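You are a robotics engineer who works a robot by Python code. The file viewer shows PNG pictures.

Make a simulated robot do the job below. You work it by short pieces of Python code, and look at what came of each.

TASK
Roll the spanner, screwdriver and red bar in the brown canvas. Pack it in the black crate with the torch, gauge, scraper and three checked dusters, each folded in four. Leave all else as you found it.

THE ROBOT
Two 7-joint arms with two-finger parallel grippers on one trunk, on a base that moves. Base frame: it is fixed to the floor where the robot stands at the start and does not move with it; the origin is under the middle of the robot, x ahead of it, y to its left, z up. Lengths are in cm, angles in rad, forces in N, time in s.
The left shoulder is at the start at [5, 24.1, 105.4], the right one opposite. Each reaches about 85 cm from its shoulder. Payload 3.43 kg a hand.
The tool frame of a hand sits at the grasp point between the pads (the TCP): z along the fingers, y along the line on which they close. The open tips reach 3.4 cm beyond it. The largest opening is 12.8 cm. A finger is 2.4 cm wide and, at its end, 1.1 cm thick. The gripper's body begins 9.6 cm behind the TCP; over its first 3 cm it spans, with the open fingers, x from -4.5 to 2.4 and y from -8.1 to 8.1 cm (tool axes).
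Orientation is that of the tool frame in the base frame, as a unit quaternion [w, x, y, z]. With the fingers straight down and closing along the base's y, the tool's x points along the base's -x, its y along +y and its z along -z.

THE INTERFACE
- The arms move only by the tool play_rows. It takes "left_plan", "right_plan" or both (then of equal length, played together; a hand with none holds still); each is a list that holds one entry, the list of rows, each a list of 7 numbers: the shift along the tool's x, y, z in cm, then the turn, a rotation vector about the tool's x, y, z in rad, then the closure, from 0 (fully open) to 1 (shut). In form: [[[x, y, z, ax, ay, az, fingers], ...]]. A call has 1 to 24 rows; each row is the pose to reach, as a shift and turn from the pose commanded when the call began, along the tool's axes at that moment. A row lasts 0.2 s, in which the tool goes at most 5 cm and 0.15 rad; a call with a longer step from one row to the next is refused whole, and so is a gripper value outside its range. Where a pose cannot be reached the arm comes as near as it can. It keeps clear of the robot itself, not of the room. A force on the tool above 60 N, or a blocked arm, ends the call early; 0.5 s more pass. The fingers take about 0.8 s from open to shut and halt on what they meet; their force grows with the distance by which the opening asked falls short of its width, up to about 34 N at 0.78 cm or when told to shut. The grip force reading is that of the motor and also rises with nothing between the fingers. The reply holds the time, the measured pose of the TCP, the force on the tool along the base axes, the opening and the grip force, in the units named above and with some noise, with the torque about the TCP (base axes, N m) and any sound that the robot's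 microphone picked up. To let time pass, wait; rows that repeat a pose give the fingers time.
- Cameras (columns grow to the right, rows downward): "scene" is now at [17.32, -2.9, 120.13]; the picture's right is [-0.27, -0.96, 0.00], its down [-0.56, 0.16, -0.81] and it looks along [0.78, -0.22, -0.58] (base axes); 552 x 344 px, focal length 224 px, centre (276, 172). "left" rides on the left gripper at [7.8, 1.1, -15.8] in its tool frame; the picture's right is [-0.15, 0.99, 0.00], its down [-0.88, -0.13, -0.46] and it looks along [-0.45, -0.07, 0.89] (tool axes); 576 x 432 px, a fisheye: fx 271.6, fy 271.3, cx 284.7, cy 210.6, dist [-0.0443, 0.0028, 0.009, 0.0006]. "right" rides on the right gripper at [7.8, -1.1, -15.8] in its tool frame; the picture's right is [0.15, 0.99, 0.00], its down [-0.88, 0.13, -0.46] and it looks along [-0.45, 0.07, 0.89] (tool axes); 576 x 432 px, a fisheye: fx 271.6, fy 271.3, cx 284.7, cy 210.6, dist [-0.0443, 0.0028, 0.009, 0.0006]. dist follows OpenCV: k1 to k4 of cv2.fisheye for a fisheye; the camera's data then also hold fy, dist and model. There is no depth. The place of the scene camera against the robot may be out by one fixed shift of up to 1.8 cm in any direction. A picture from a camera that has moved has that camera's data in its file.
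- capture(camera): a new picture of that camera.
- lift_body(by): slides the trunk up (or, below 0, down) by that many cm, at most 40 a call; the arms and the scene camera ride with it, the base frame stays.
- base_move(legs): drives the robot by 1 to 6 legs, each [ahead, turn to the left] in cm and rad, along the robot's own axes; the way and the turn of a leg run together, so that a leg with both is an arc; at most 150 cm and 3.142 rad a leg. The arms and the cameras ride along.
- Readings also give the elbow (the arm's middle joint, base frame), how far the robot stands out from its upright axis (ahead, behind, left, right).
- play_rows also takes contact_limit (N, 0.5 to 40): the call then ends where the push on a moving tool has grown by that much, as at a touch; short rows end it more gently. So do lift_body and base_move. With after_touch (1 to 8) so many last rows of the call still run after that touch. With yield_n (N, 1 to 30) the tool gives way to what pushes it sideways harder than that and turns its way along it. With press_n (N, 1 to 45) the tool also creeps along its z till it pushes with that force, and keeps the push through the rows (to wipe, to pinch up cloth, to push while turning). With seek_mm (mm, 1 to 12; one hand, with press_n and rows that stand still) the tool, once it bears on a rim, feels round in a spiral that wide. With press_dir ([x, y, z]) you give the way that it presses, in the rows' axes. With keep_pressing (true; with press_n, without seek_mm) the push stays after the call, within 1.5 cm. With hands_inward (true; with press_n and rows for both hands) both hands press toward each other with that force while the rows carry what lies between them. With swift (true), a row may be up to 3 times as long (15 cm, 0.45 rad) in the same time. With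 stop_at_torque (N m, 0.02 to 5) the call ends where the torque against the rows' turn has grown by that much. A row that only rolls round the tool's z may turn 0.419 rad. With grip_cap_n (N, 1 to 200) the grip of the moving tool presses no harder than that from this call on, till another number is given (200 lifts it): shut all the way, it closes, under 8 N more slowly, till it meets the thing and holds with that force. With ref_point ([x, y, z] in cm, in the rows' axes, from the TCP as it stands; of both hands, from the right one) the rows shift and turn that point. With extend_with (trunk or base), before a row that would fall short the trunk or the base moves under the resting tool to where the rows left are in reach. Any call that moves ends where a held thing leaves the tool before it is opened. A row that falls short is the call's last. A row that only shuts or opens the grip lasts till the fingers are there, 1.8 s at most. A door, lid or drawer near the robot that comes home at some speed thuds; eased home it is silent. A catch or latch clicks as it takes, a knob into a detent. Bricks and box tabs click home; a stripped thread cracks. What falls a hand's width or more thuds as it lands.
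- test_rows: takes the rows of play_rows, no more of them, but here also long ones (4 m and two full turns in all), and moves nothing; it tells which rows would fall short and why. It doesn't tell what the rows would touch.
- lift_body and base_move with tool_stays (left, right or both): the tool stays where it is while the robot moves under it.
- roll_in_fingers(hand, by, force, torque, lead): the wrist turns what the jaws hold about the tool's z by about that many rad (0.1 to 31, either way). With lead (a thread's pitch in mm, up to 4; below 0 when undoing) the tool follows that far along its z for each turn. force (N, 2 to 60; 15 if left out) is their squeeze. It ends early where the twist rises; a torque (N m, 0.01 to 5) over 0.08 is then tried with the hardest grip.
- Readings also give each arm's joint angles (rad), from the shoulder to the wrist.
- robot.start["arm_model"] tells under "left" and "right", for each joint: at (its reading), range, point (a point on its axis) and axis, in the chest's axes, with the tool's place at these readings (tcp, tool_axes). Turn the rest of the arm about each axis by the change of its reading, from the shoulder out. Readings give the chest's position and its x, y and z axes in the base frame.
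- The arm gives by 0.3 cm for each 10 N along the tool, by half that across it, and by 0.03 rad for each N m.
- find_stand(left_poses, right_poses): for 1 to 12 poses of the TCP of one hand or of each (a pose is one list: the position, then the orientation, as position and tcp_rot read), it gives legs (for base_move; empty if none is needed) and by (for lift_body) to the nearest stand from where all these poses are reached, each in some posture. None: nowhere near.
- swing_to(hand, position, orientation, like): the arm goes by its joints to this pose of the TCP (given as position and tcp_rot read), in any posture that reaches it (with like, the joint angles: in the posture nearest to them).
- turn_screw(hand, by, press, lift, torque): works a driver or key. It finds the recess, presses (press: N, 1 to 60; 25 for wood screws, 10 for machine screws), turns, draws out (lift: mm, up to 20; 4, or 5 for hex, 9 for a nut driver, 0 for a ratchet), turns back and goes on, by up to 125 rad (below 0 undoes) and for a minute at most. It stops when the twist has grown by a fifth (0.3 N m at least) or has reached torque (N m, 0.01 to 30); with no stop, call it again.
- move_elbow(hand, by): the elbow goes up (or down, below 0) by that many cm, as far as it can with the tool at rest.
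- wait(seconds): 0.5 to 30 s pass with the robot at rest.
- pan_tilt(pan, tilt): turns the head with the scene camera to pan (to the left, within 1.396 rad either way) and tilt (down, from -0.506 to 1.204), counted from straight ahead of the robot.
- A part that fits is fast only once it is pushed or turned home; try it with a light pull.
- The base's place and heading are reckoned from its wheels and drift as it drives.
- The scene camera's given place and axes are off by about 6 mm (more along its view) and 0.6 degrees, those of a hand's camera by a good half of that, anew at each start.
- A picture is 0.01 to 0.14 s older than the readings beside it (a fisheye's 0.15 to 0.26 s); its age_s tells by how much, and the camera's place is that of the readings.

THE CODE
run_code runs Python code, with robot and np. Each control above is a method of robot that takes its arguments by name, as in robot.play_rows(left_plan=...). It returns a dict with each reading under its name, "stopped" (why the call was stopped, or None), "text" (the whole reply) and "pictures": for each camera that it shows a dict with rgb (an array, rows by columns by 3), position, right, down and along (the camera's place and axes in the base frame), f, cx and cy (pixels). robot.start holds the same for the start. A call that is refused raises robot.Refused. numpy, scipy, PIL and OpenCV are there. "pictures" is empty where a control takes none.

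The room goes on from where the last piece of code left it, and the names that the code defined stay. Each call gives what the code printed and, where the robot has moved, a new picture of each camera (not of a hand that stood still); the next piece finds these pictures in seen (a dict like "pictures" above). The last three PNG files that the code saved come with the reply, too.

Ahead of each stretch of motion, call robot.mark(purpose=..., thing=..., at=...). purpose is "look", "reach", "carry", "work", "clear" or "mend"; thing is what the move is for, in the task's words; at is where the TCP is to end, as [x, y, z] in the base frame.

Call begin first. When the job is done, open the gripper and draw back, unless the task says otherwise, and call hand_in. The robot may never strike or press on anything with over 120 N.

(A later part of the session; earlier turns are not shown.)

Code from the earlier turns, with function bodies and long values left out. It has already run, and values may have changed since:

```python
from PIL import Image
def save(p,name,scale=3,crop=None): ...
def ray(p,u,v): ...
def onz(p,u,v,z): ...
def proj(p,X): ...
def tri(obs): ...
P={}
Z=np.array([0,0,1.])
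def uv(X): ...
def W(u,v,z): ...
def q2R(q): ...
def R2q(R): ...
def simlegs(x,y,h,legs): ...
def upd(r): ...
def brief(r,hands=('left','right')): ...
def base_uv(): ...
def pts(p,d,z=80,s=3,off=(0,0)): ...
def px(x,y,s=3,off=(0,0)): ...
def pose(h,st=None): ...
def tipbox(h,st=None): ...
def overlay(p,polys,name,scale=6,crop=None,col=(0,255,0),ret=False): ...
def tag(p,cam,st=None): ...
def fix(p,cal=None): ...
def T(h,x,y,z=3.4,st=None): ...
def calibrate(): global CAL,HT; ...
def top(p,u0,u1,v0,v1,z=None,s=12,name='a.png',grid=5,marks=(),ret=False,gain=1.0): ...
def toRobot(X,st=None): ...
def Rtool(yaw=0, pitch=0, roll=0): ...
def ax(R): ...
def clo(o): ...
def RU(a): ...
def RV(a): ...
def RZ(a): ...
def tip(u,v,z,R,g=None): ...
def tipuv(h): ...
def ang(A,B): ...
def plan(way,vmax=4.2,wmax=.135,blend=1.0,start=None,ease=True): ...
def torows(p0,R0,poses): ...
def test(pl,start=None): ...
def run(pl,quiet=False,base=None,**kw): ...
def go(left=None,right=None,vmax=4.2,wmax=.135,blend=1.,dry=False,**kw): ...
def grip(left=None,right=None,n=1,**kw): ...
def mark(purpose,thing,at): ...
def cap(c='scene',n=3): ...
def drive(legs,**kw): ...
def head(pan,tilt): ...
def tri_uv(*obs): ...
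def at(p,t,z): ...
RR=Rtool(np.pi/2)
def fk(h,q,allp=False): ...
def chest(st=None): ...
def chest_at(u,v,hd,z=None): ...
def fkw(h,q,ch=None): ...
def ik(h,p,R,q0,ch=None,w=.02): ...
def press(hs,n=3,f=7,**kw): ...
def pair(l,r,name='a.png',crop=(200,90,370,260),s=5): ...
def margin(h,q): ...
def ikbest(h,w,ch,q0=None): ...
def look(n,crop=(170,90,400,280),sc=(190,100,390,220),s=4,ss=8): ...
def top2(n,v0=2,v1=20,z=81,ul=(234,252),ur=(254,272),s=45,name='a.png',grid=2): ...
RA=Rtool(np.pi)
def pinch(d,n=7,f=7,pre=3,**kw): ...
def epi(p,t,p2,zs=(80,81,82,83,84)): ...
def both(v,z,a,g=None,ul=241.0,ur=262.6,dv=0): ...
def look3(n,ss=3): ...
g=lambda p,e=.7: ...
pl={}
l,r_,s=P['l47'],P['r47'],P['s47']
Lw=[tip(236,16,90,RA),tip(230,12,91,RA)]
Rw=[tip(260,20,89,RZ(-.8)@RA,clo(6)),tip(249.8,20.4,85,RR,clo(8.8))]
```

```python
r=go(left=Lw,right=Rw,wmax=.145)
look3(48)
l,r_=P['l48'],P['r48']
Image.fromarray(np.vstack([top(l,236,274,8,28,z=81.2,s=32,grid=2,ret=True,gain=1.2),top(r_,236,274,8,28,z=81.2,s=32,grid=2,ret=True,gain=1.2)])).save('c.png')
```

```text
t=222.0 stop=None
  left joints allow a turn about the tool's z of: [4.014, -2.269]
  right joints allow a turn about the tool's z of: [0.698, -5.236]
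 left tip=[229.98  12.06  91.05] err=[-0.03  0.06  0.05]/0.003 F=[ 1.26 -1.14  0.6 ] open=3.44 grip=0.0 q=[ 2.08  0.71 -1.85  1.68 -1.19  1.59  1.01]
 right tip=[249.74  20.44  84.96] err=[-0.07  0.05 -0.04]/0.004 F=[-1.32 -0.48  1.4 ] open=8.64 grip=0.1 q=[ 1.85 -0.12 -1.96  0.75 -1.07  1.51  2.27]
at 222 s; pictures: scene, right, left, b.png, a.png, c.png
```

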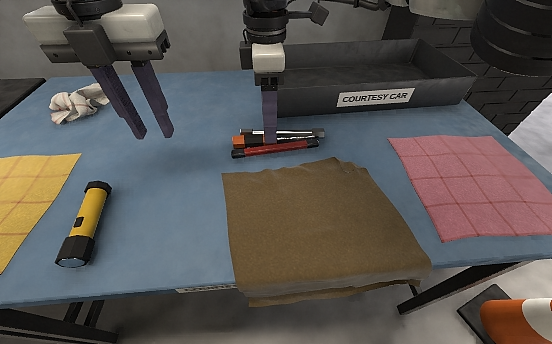

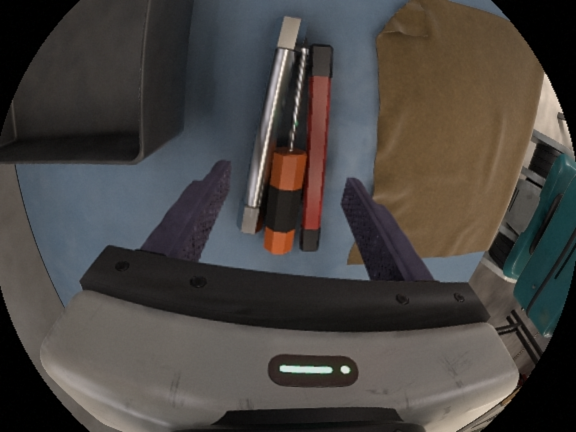

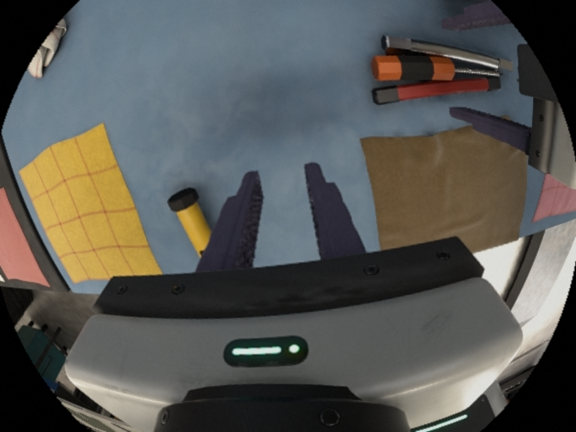

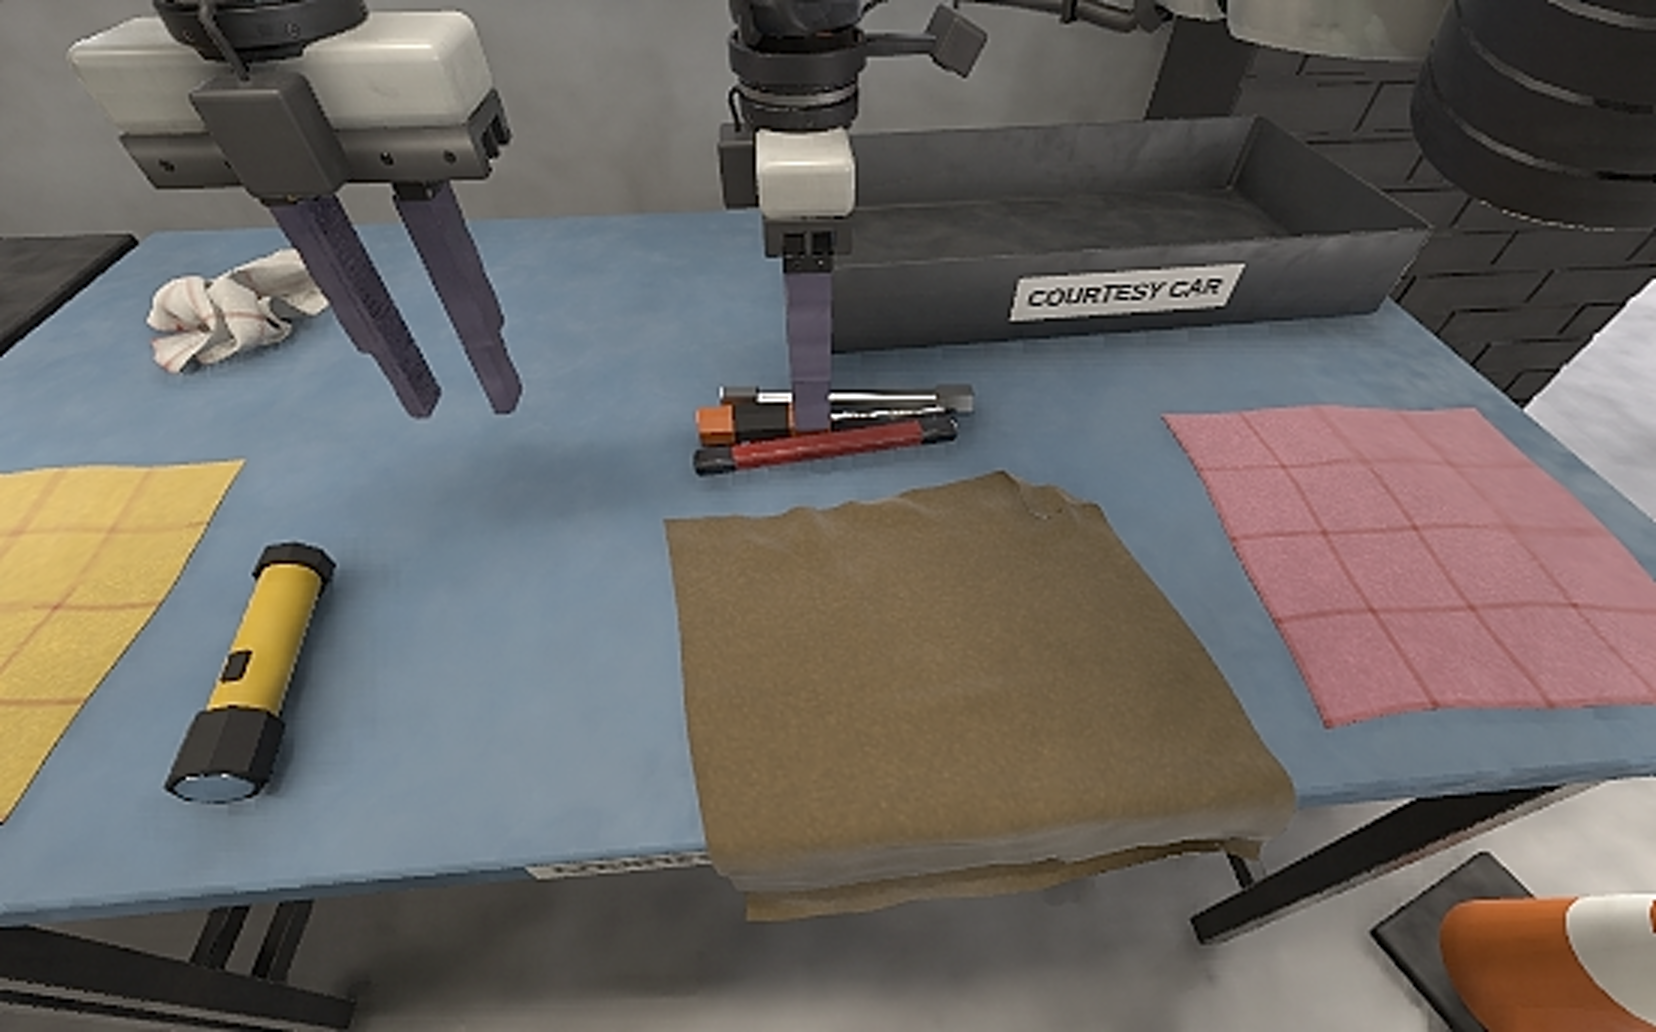

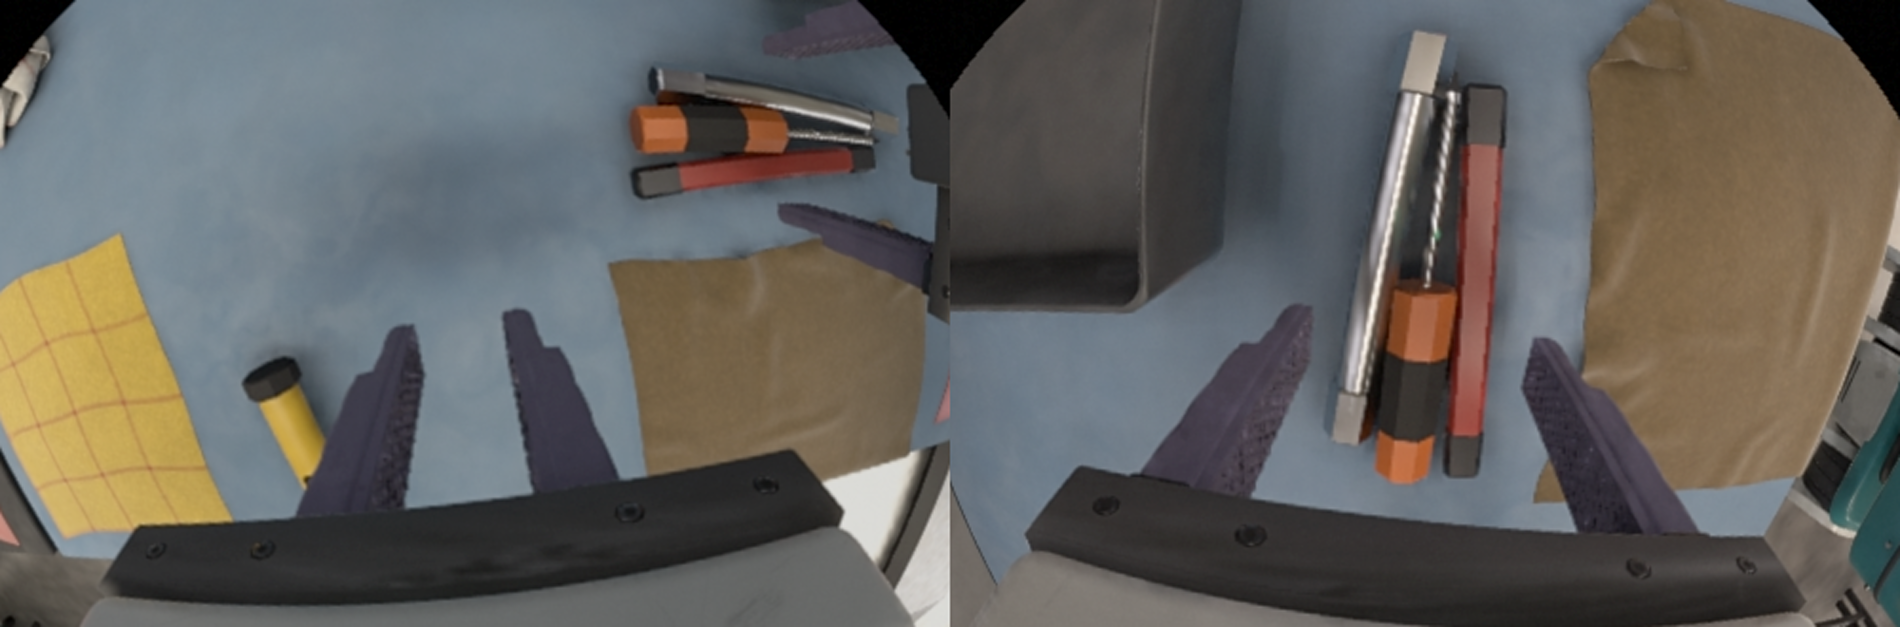

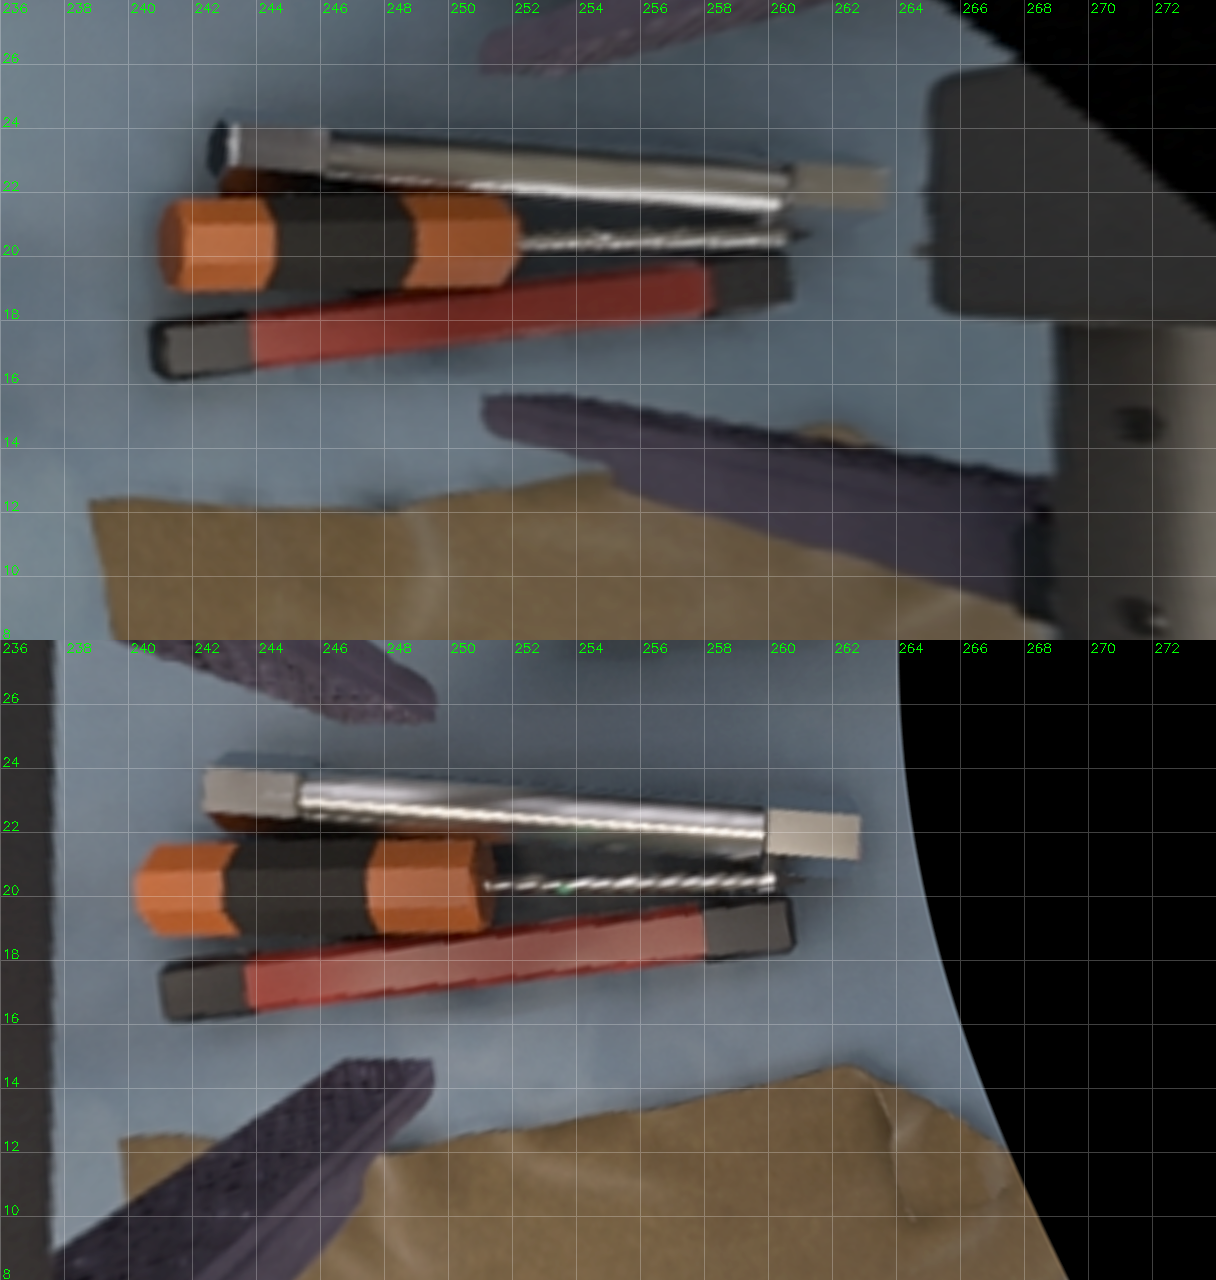

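```python
mark('reach','spanner, screwdriver and red bar',tip(249.7,20.35,80.3,RR)[0])
r=go(right=[tip(249.7,20.35,80.3,RR,clo(8.0))],vmax=2,contact_limit=12)
r=grip(right=clo(5.3),grip_cap_n=34)
P['r49']=cap('right');P['l49']=cap('left')
pair(P['l49'],P['r49'],crop=(200,0,540,290),s=3)
```

```text
t=224.2 stop=None
  right joints allow a turn about the tool's z of: [0.698, -5.236]
 right tip=[249.79  20.29  80.31] err=[ 0.08 -0.04  0.01]/0.005 F=[-0.16  1.32  2.8 ] open=8.04 grip=0.1 q=[ 1.78 -0.1  -1.99  0.8  -1.1   1.42  2.29]
t=230.1 stop=None
  left_mean force: [0.74, -1.68, 0.73]
  right_mean force: [-0.52, 1.86, 1.17]
  right joints allow a turn about the tool's z of: [0.698, -5.236]
 right tip=[249.79  20.32  80.28] err=[-0.01  0.02 -0.03]/0.003 F=[-1.67  2.27 -0.6 ] open=6.56 grip=34.1 q=[ 1.79 -0.1  -1.99  0.8  -1.11  1.42  2.3 ]
at 235 s; pictures: scene, right
```

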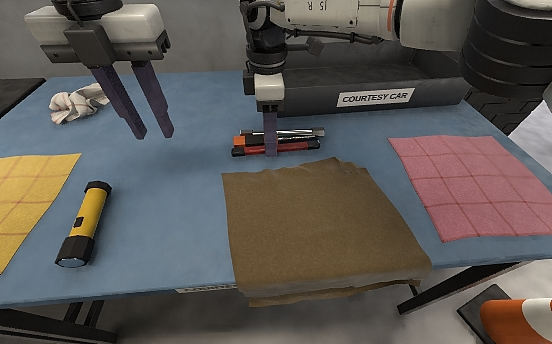

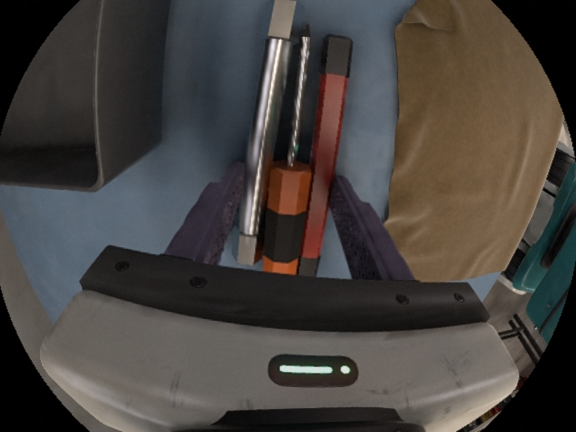

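```python
mark('carry','spanner, screwdriver and red bar',tip(253.9,-.1,80.5,RR)[0])
r=go(right=[tip(249.8,20.0,82.8,RR)],vmax=1.2)
look3(50)
save(np.clip(255*(P['s50']['rgb']/255.)**.8,0,255).astype(np.uint8),'b.png',10,(200,100,360,190))
```

```text
t=237.3 stop=None
  right joints allow a turn about the tool's z of: [0.698, -5.236]
 right tip=[249.75  19.97  82.73] err=[-0.02 -0.06 -0.07]/0.010 F=[-2.3  -0.41 -4.2 ] open=6.56 grip=34.7 q=[ 1.84 -0.07 -1.97  0.85 -1.09  1.44  2.32]
at 244 s; pictures: scene, right, a.png, b.png
```

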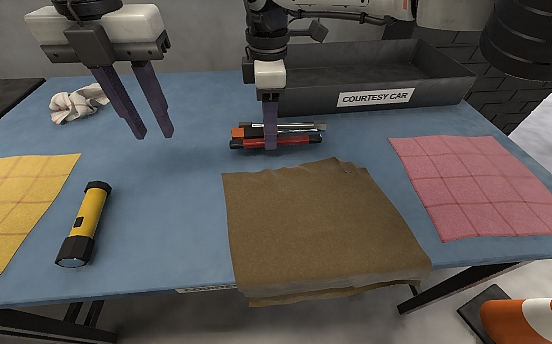

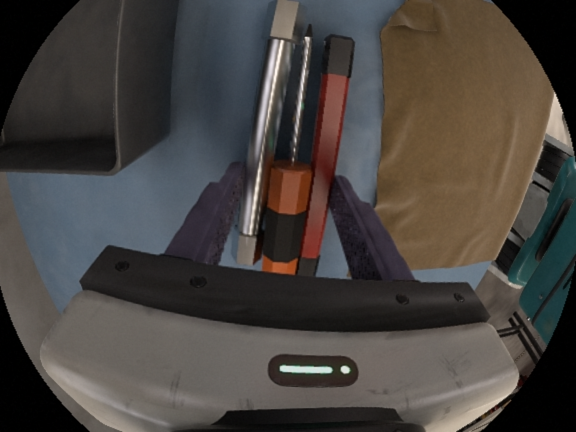

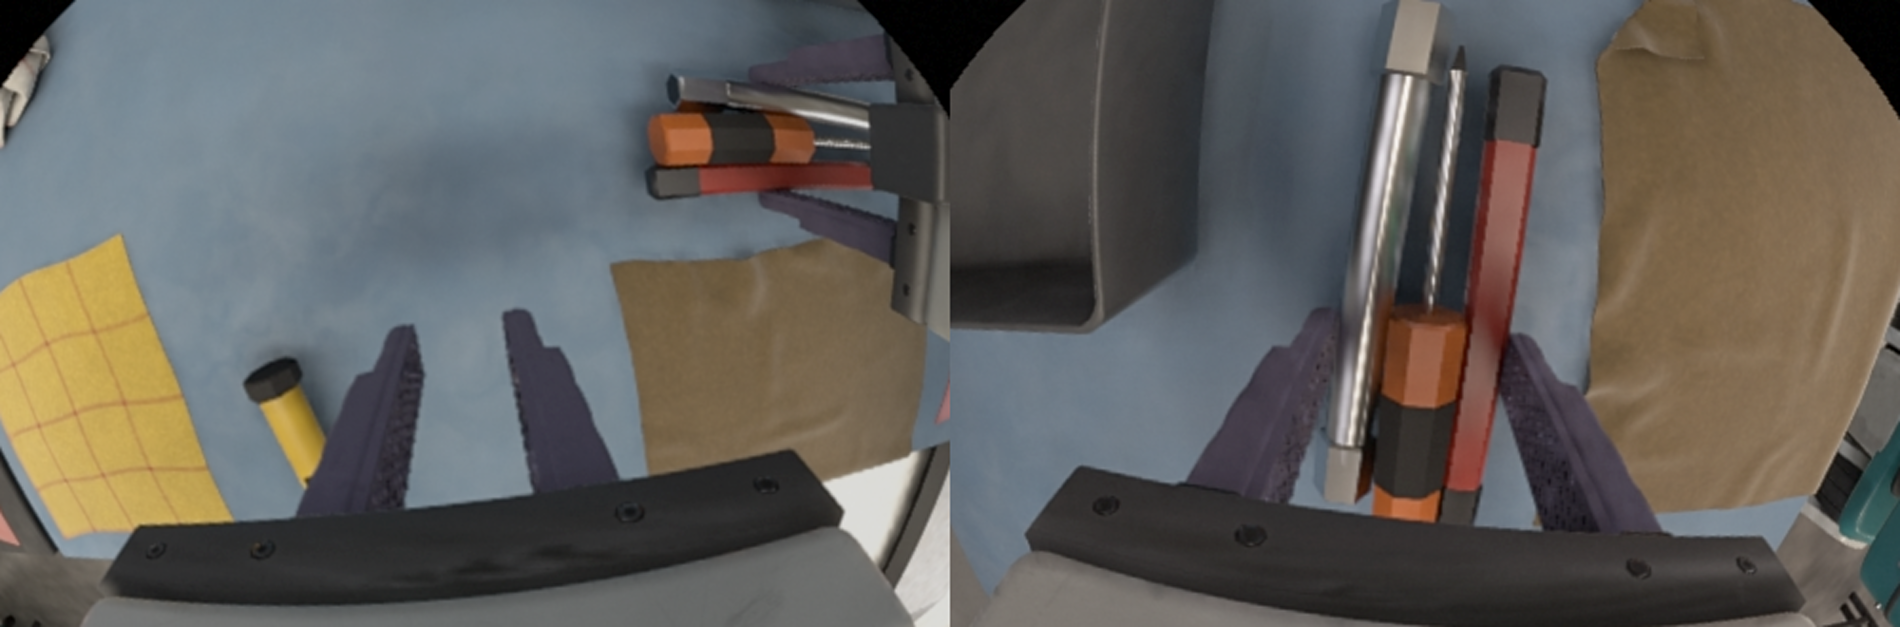

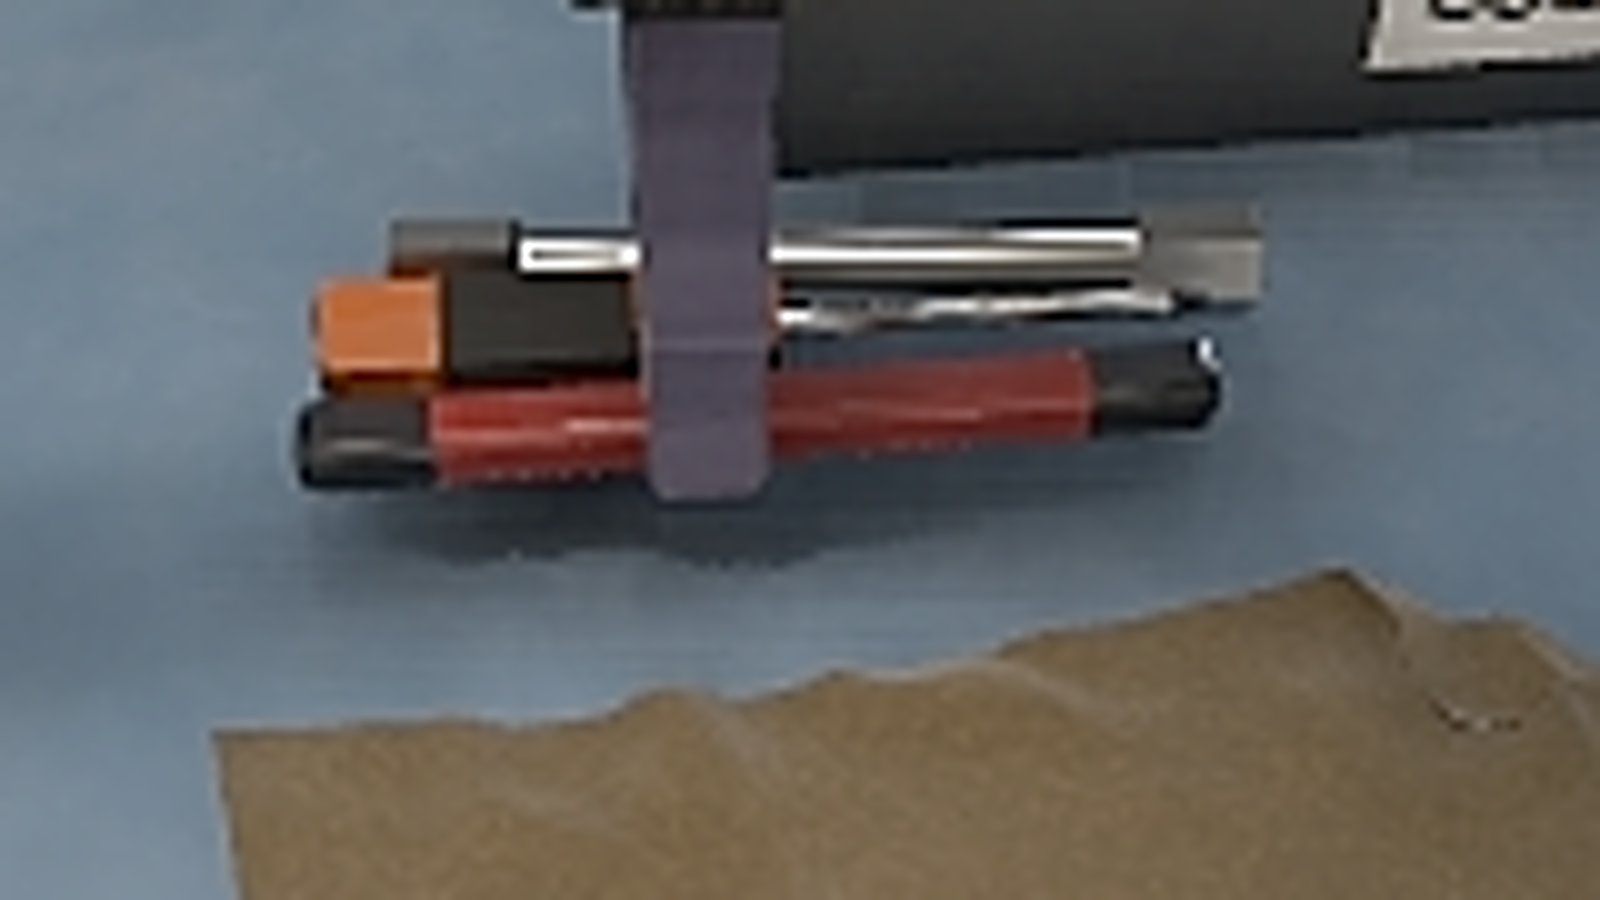

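```python
Rp=RZ(.15)@RR
r=go(right=[tip(251,12,83.8,RZ(.06)@RR),tip(253.6,-.1,83,Rp),tip(253.7,-.2,80.5,Rp)],vmax=[2.5,2.5,1.0],blend=.7)
if not r['stopped']:
    mark('clear','spanner, screwdriver and red bar',tip(253.7,0,86,Rp)[0])
    p,R=pose('right')
    r=run({'right':[(p,R,clo(7.0)),(p+Z*.1,R,clo(7.6)),(p+Z*.2,R,clo(7.8)),(p+Z*.5,R,clo(7.8)),(p+Z*2,R,clo(7.8)),(p+Z*4.5,R,clo(7.8)),(p+Z*6,R,clo(7.8))]})
look3(51)
top(P['s51'],232,280,-14,28,z=80.15,s=22,name='c.png',gain=1.3,grid=2)
```

```text
t=249.0 stop=None
  right joints allow a turn about the tool's z of: [0.873, -5.76]
 right tip=[253.85  -0.2   80.56] err=[0.14 0.02 0.06]/0.006 F=[-1.57 -0.36 -2.6 ] open=6.56 grip=33.7 q=[ 2.08  0.31 -2.03  1.96 -1.19  1.16  2.78]
t=253.3 stop=None
  right joints allow a turn about the tool's z of: [0.873, -5.76]
 right tip=[253.82  -0.22  86.67] err=[-0.04 -0.03  0.11]/0.003 F=[-3.72  3.23 -0.2 ] open=7.76 grip=0.0 q=[ 2.17  0.34 -1.93  1.92 -1.07  1.28  2.72]
at 253 s; pictures: scene, right, b.png, a.png, c.png
```

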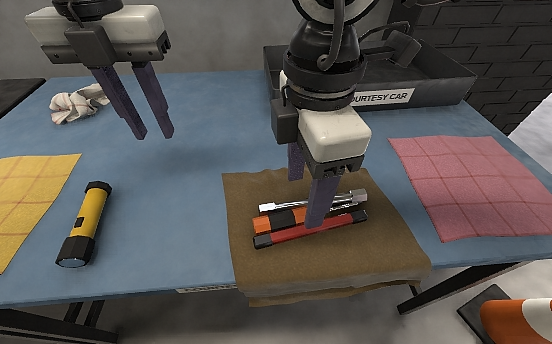

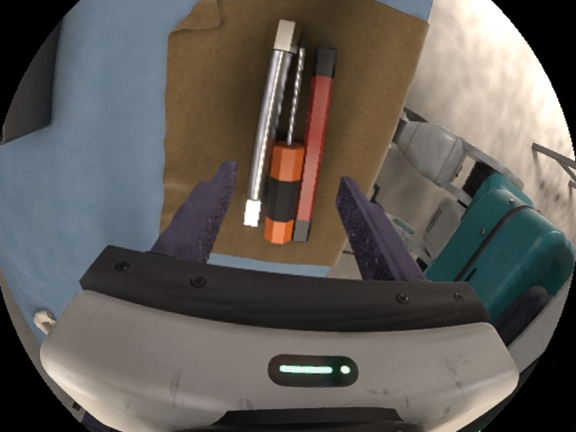

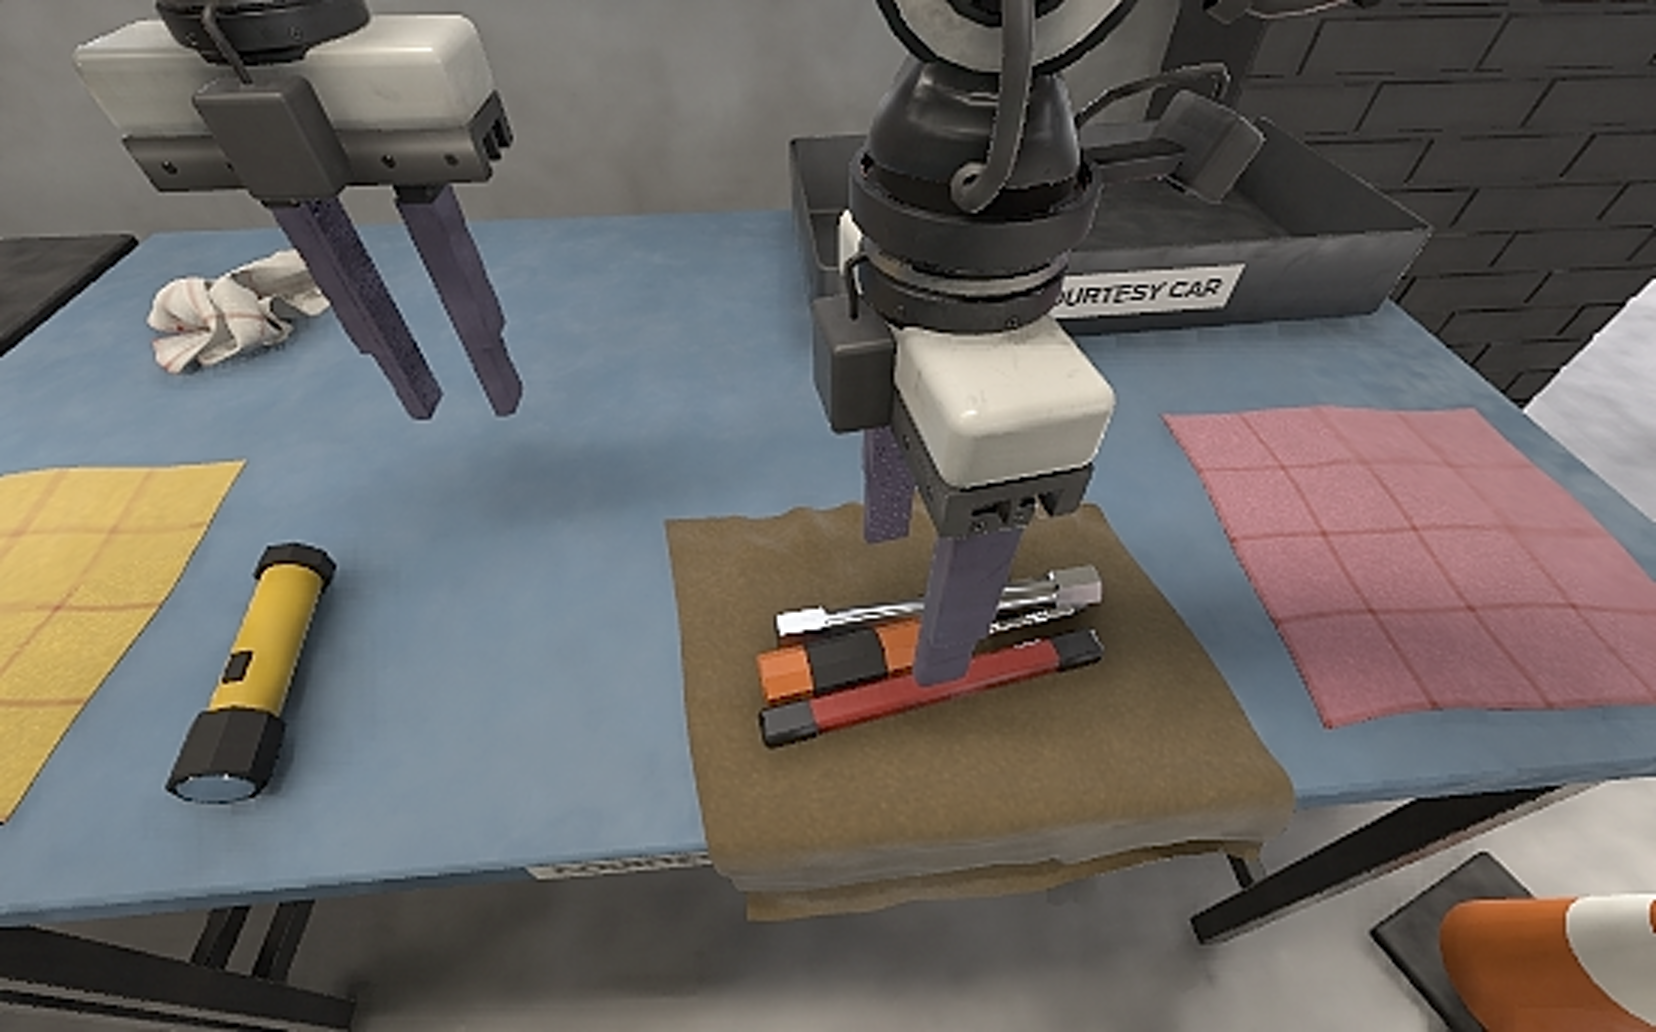

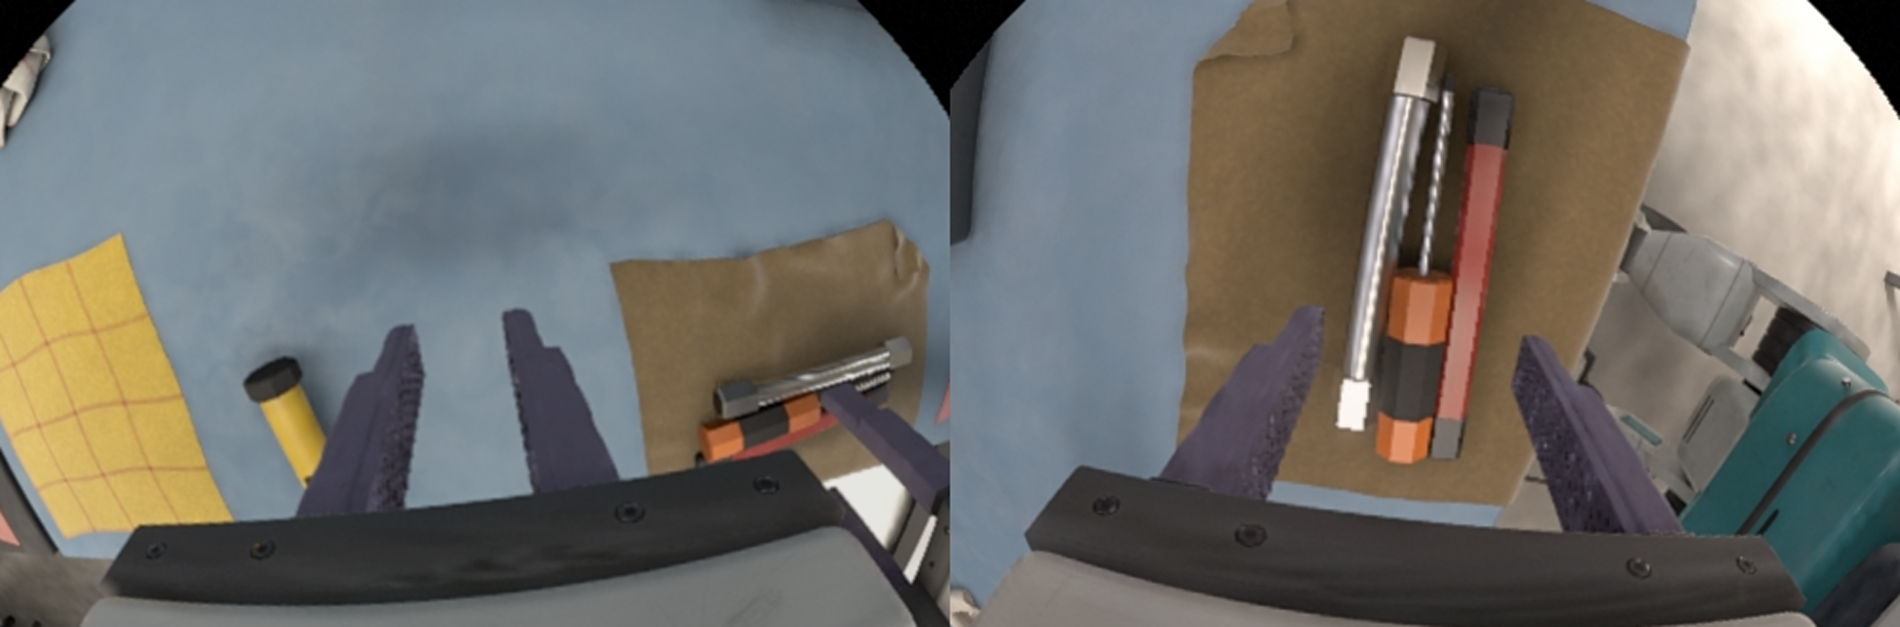

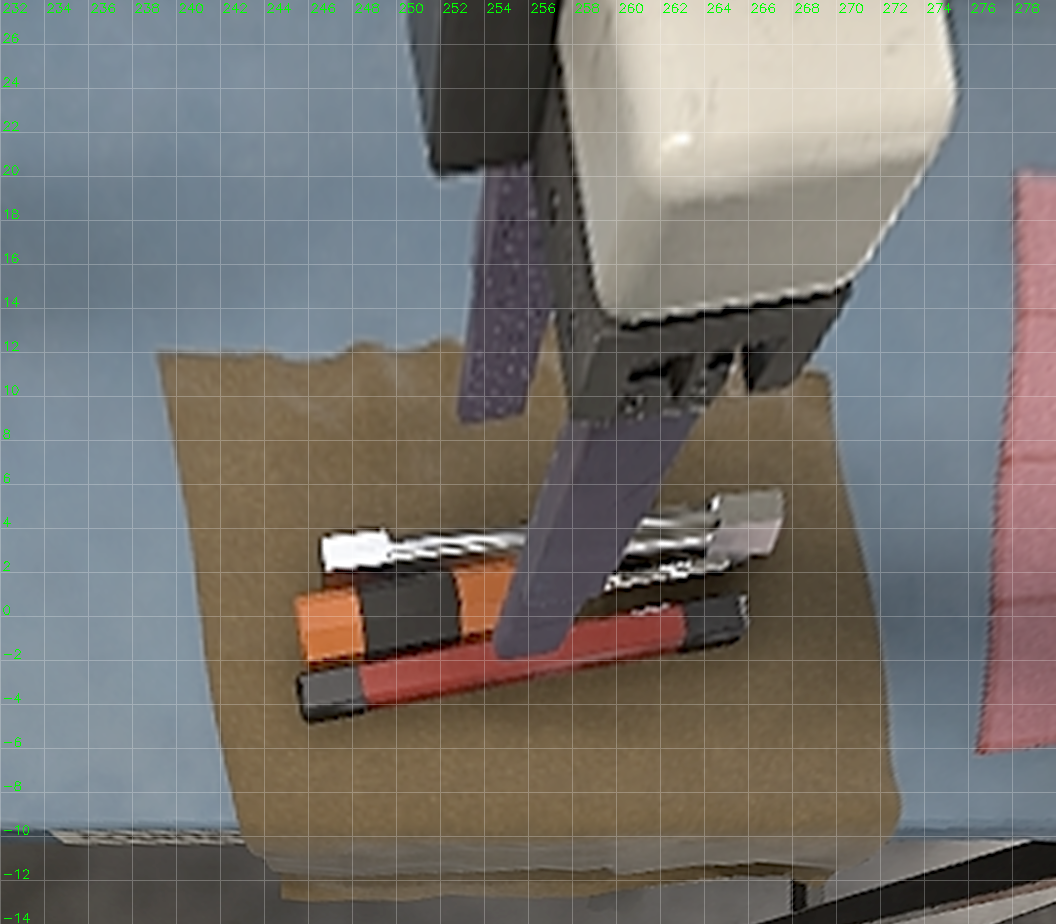

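```python
Ry=RZ(.12)@RA
Lw=[tip(236,12,88,RZ(.06)@RA,clo(3.2)),tip(242.8,11.7,84,Ry,clo(3.2))]
Rw=[tip(260,6,87.5,RZ(-.75)@RA,clo(5)),tip(265.6,11.7,84,Ry,clo(3.2))]
mark('reach','brown canvas',Rw[-1][0])
r=go(left=Lw,right=Rw,wmax=.145)
look3(52)
top2(52,v0=2,v1=18,z=80.2,ul=(234,252),ur=(256,274),name='c.png')
```

```text
t=256.3 stop=None
  left joints allow a turn about the tool's z of: [4.363, -1.92]
  right joints allow a turn about the tool's z of: [2.443, -3.665]
 left tip=[242.81  11.6   83.96] err=[ 0.02 -0.09 -0.04]/0.007 F=[0.91 0.43 1.  ] open=3.12 grip=0.1 q=[ 1.94  0.36 -1.89  1.57 -1.22  1.41  1.34]
 right tip=[265.55  11.78  84.  ] err=[-0.03  0.1   0.  ]/0.006 F=[-3.24 -1.92  2.7 ] open=3.24 grip=0.0 q=[ 1.9   0.55 -1.86  1.57 -1.28  1.46  0.74]
at 256 s; pictures: scene, right, left, b.png, a.png, c.png
```

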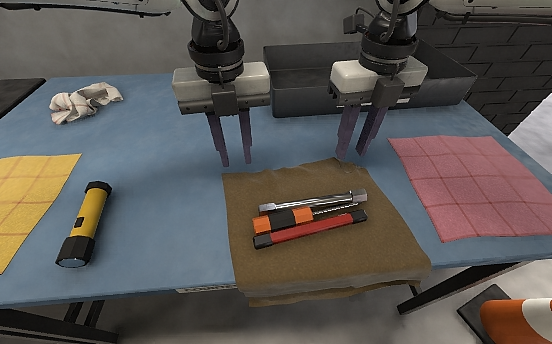

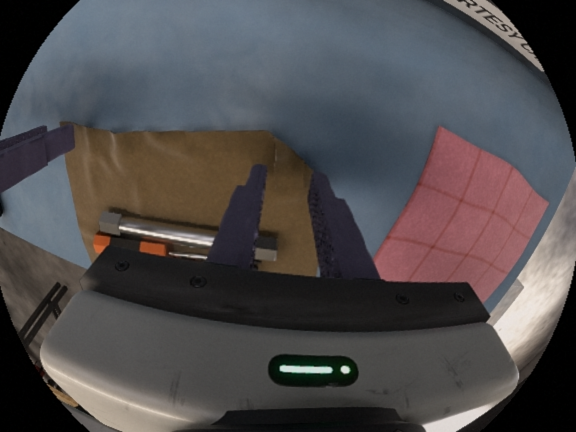

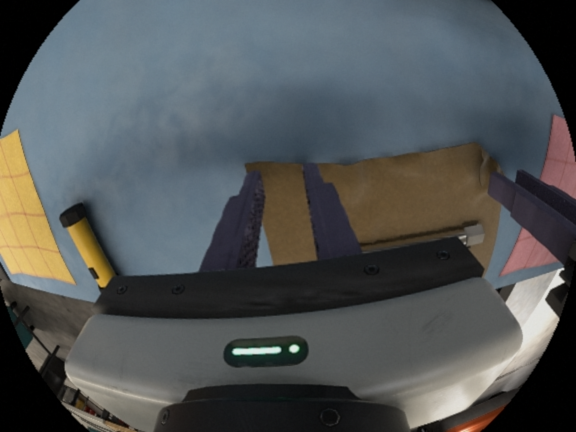

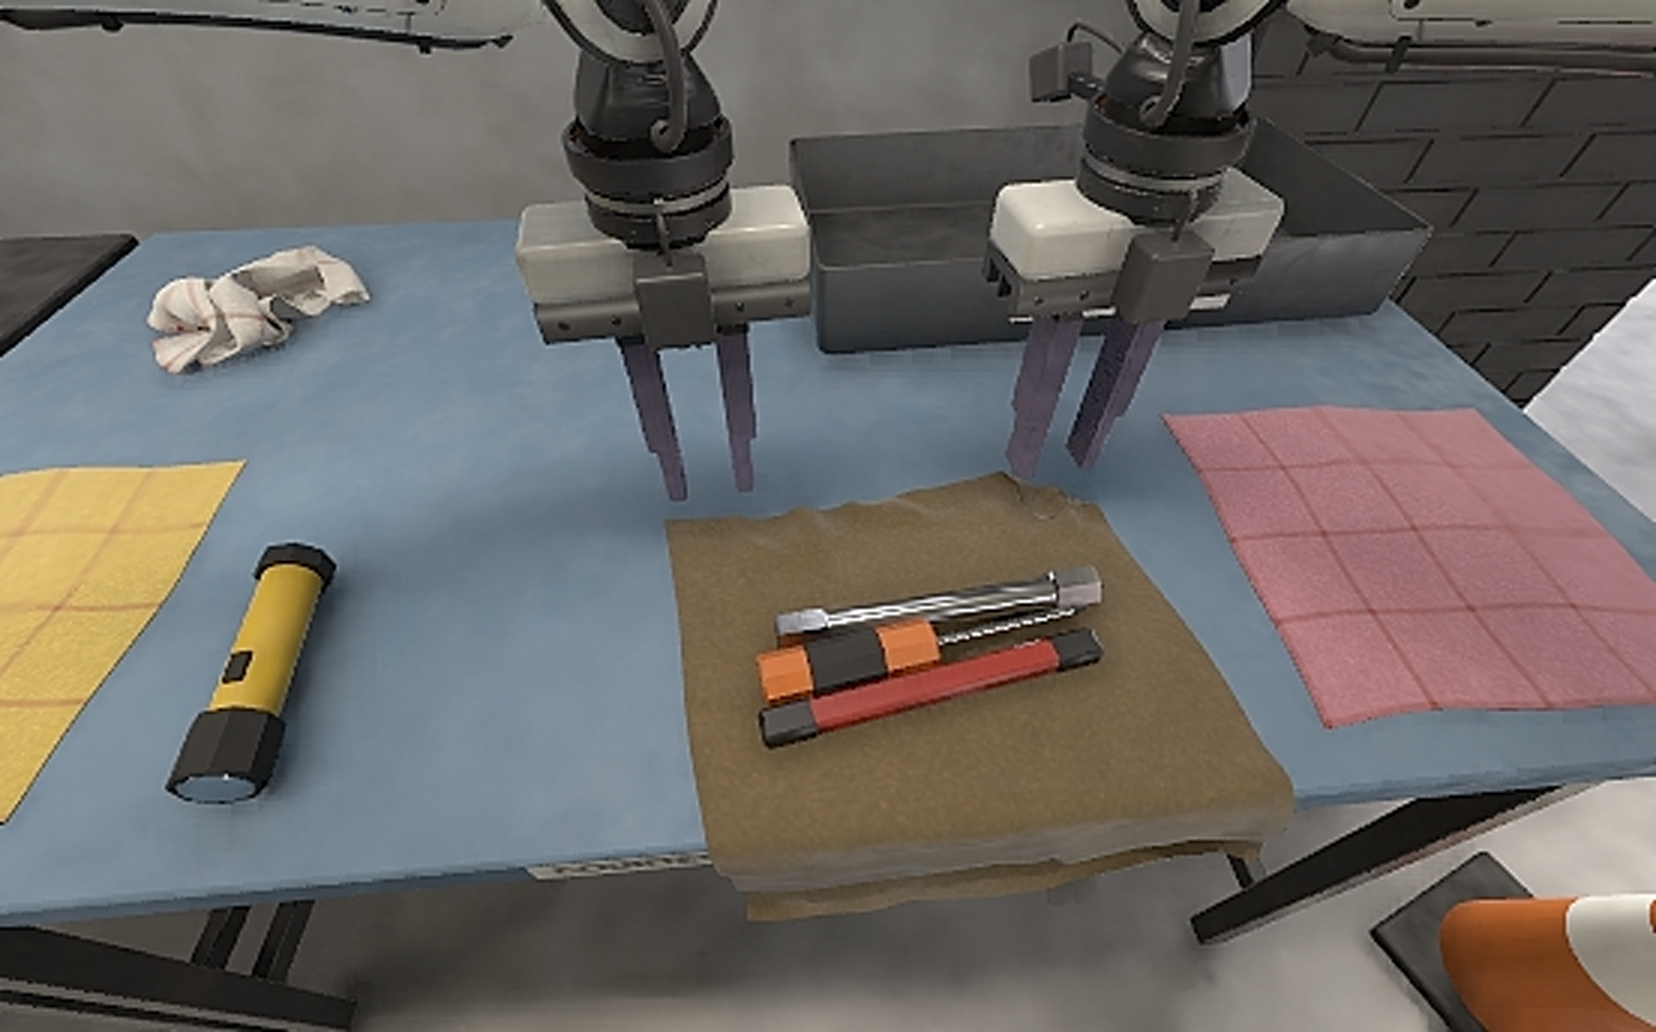

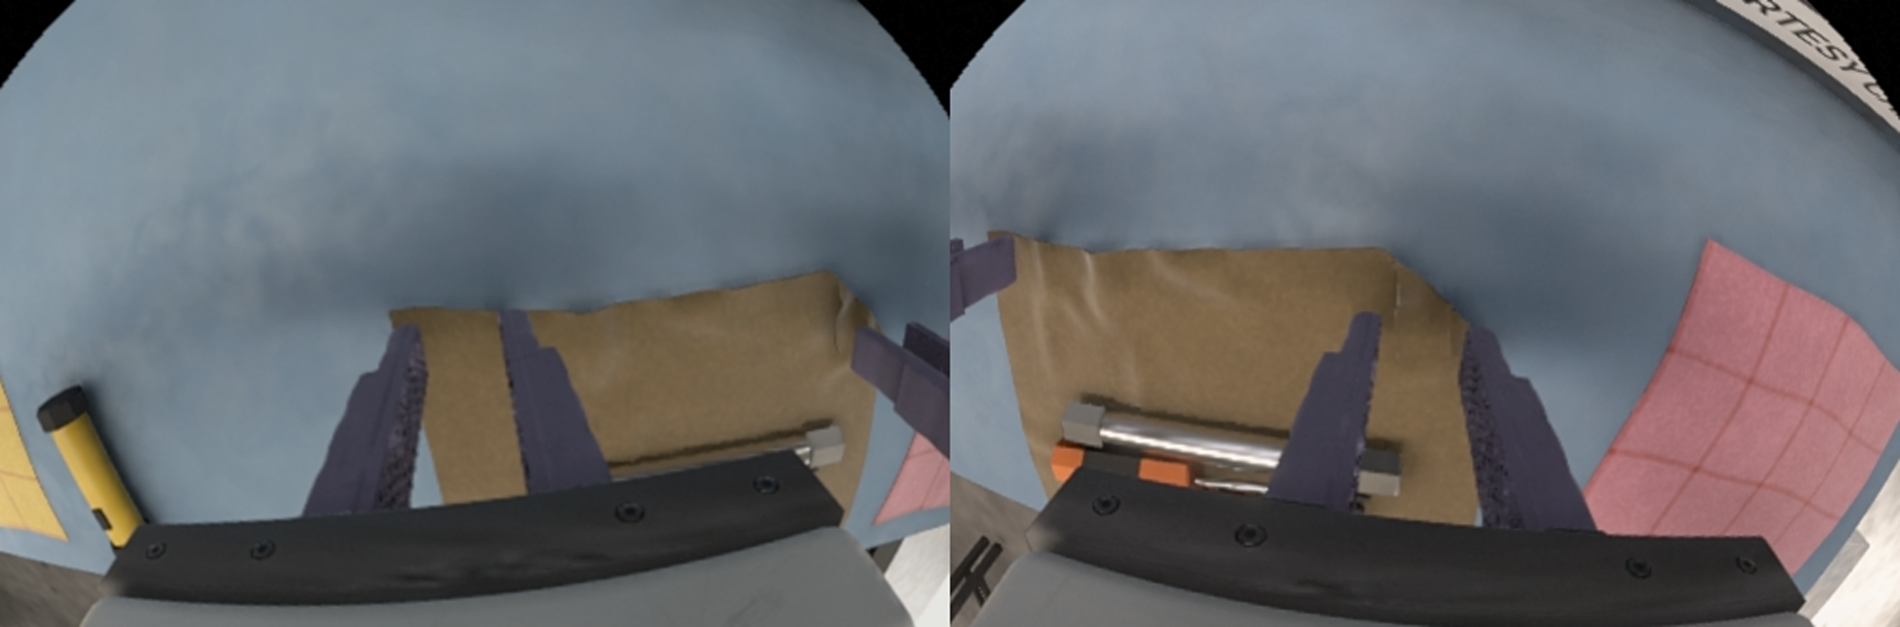

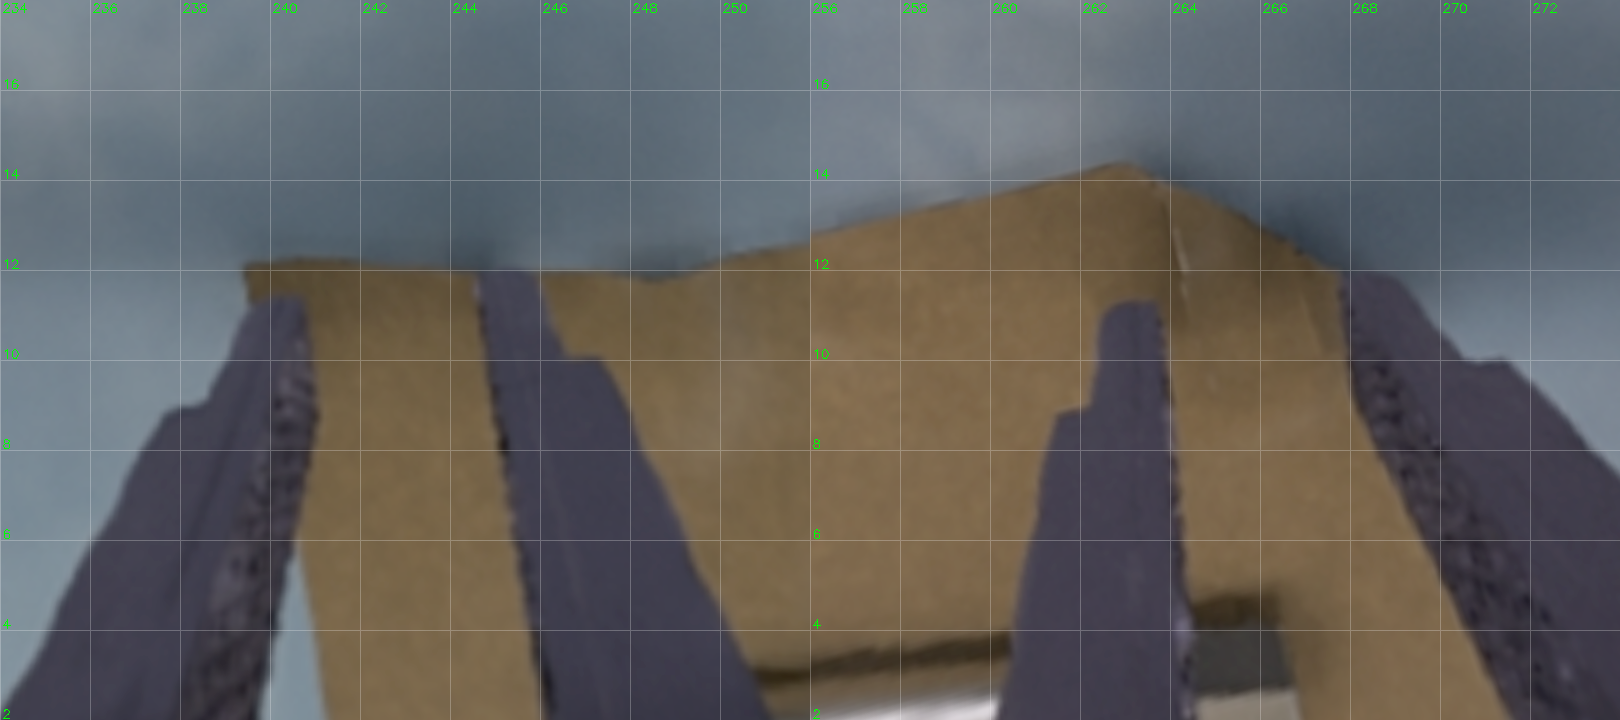

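```python
c1=np.array([254.5,14.3]);ph1=.02
def cw(x,y,z,a,g=None,yaw=0,c=None,ph=None):
    c=c1 if c is None else c;ph=ph1 if ph is None else ph
    u=c[0]+x*np.cos(ph)-y*np.sin(ph);v=c[1]+x*np.sin(ph)+y*np.cos(ph)
    return tip(u,v,z,RZ(ph+yaw)@RU(a)@RA,g)
Ld=[cw(-10.4,13.2,81.3,.2)];Rd=[cw(9.4,10.4,81.3,.2)]
Lf=[cw(-10.4,10.3,86.5,.5),cw(-10.4,4.5,89.3,.8),cw(-10.4,-1,87.5,1.1),cw(-10.4,-3.2,84.6,1.3)]
Rf=[cw(9.4,8,85,.5),cw(9.4,3.6,87,.8),cw(9.4,-.2,85.9,1.1),cw(9.4,-1.6,84.4,1.3)]
Lr=[cw(-10.4,-7,84.3,1.25,clo(2.5)),cw(-10.4,-10,86,1.0)];Rr=[cw(9.4,-5.5,84.2,1.25,clo(2.5)),cw(9.4,-9,86,1.)]
r=go(left=Ld+Lf+Lr,right=Rd+Rf+Rr,dry=True)
```

```text
17 rows; left hand would fall short: row 15, 16, 17 (row 15: the arm would meet the robot's body; short by 0.8 cm and 0.035 rad; the last pose is in reach with the trunk moved by 10.0 cm; with extend_with the robot looks for a place from which the rows are in reach)
right hand would fall short: row 12, 13, 14, 15, 16, 17 (row 12: joint 3, 5 at its end (1 is at the shoulder); short by 0.8 cm and 0.052 rad; the last pose is in reach with the trunk moved by 10.0 cm; with extend_with the robot looks for a place from which the rows are in reach)
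at 256 s; pictures: scene
```

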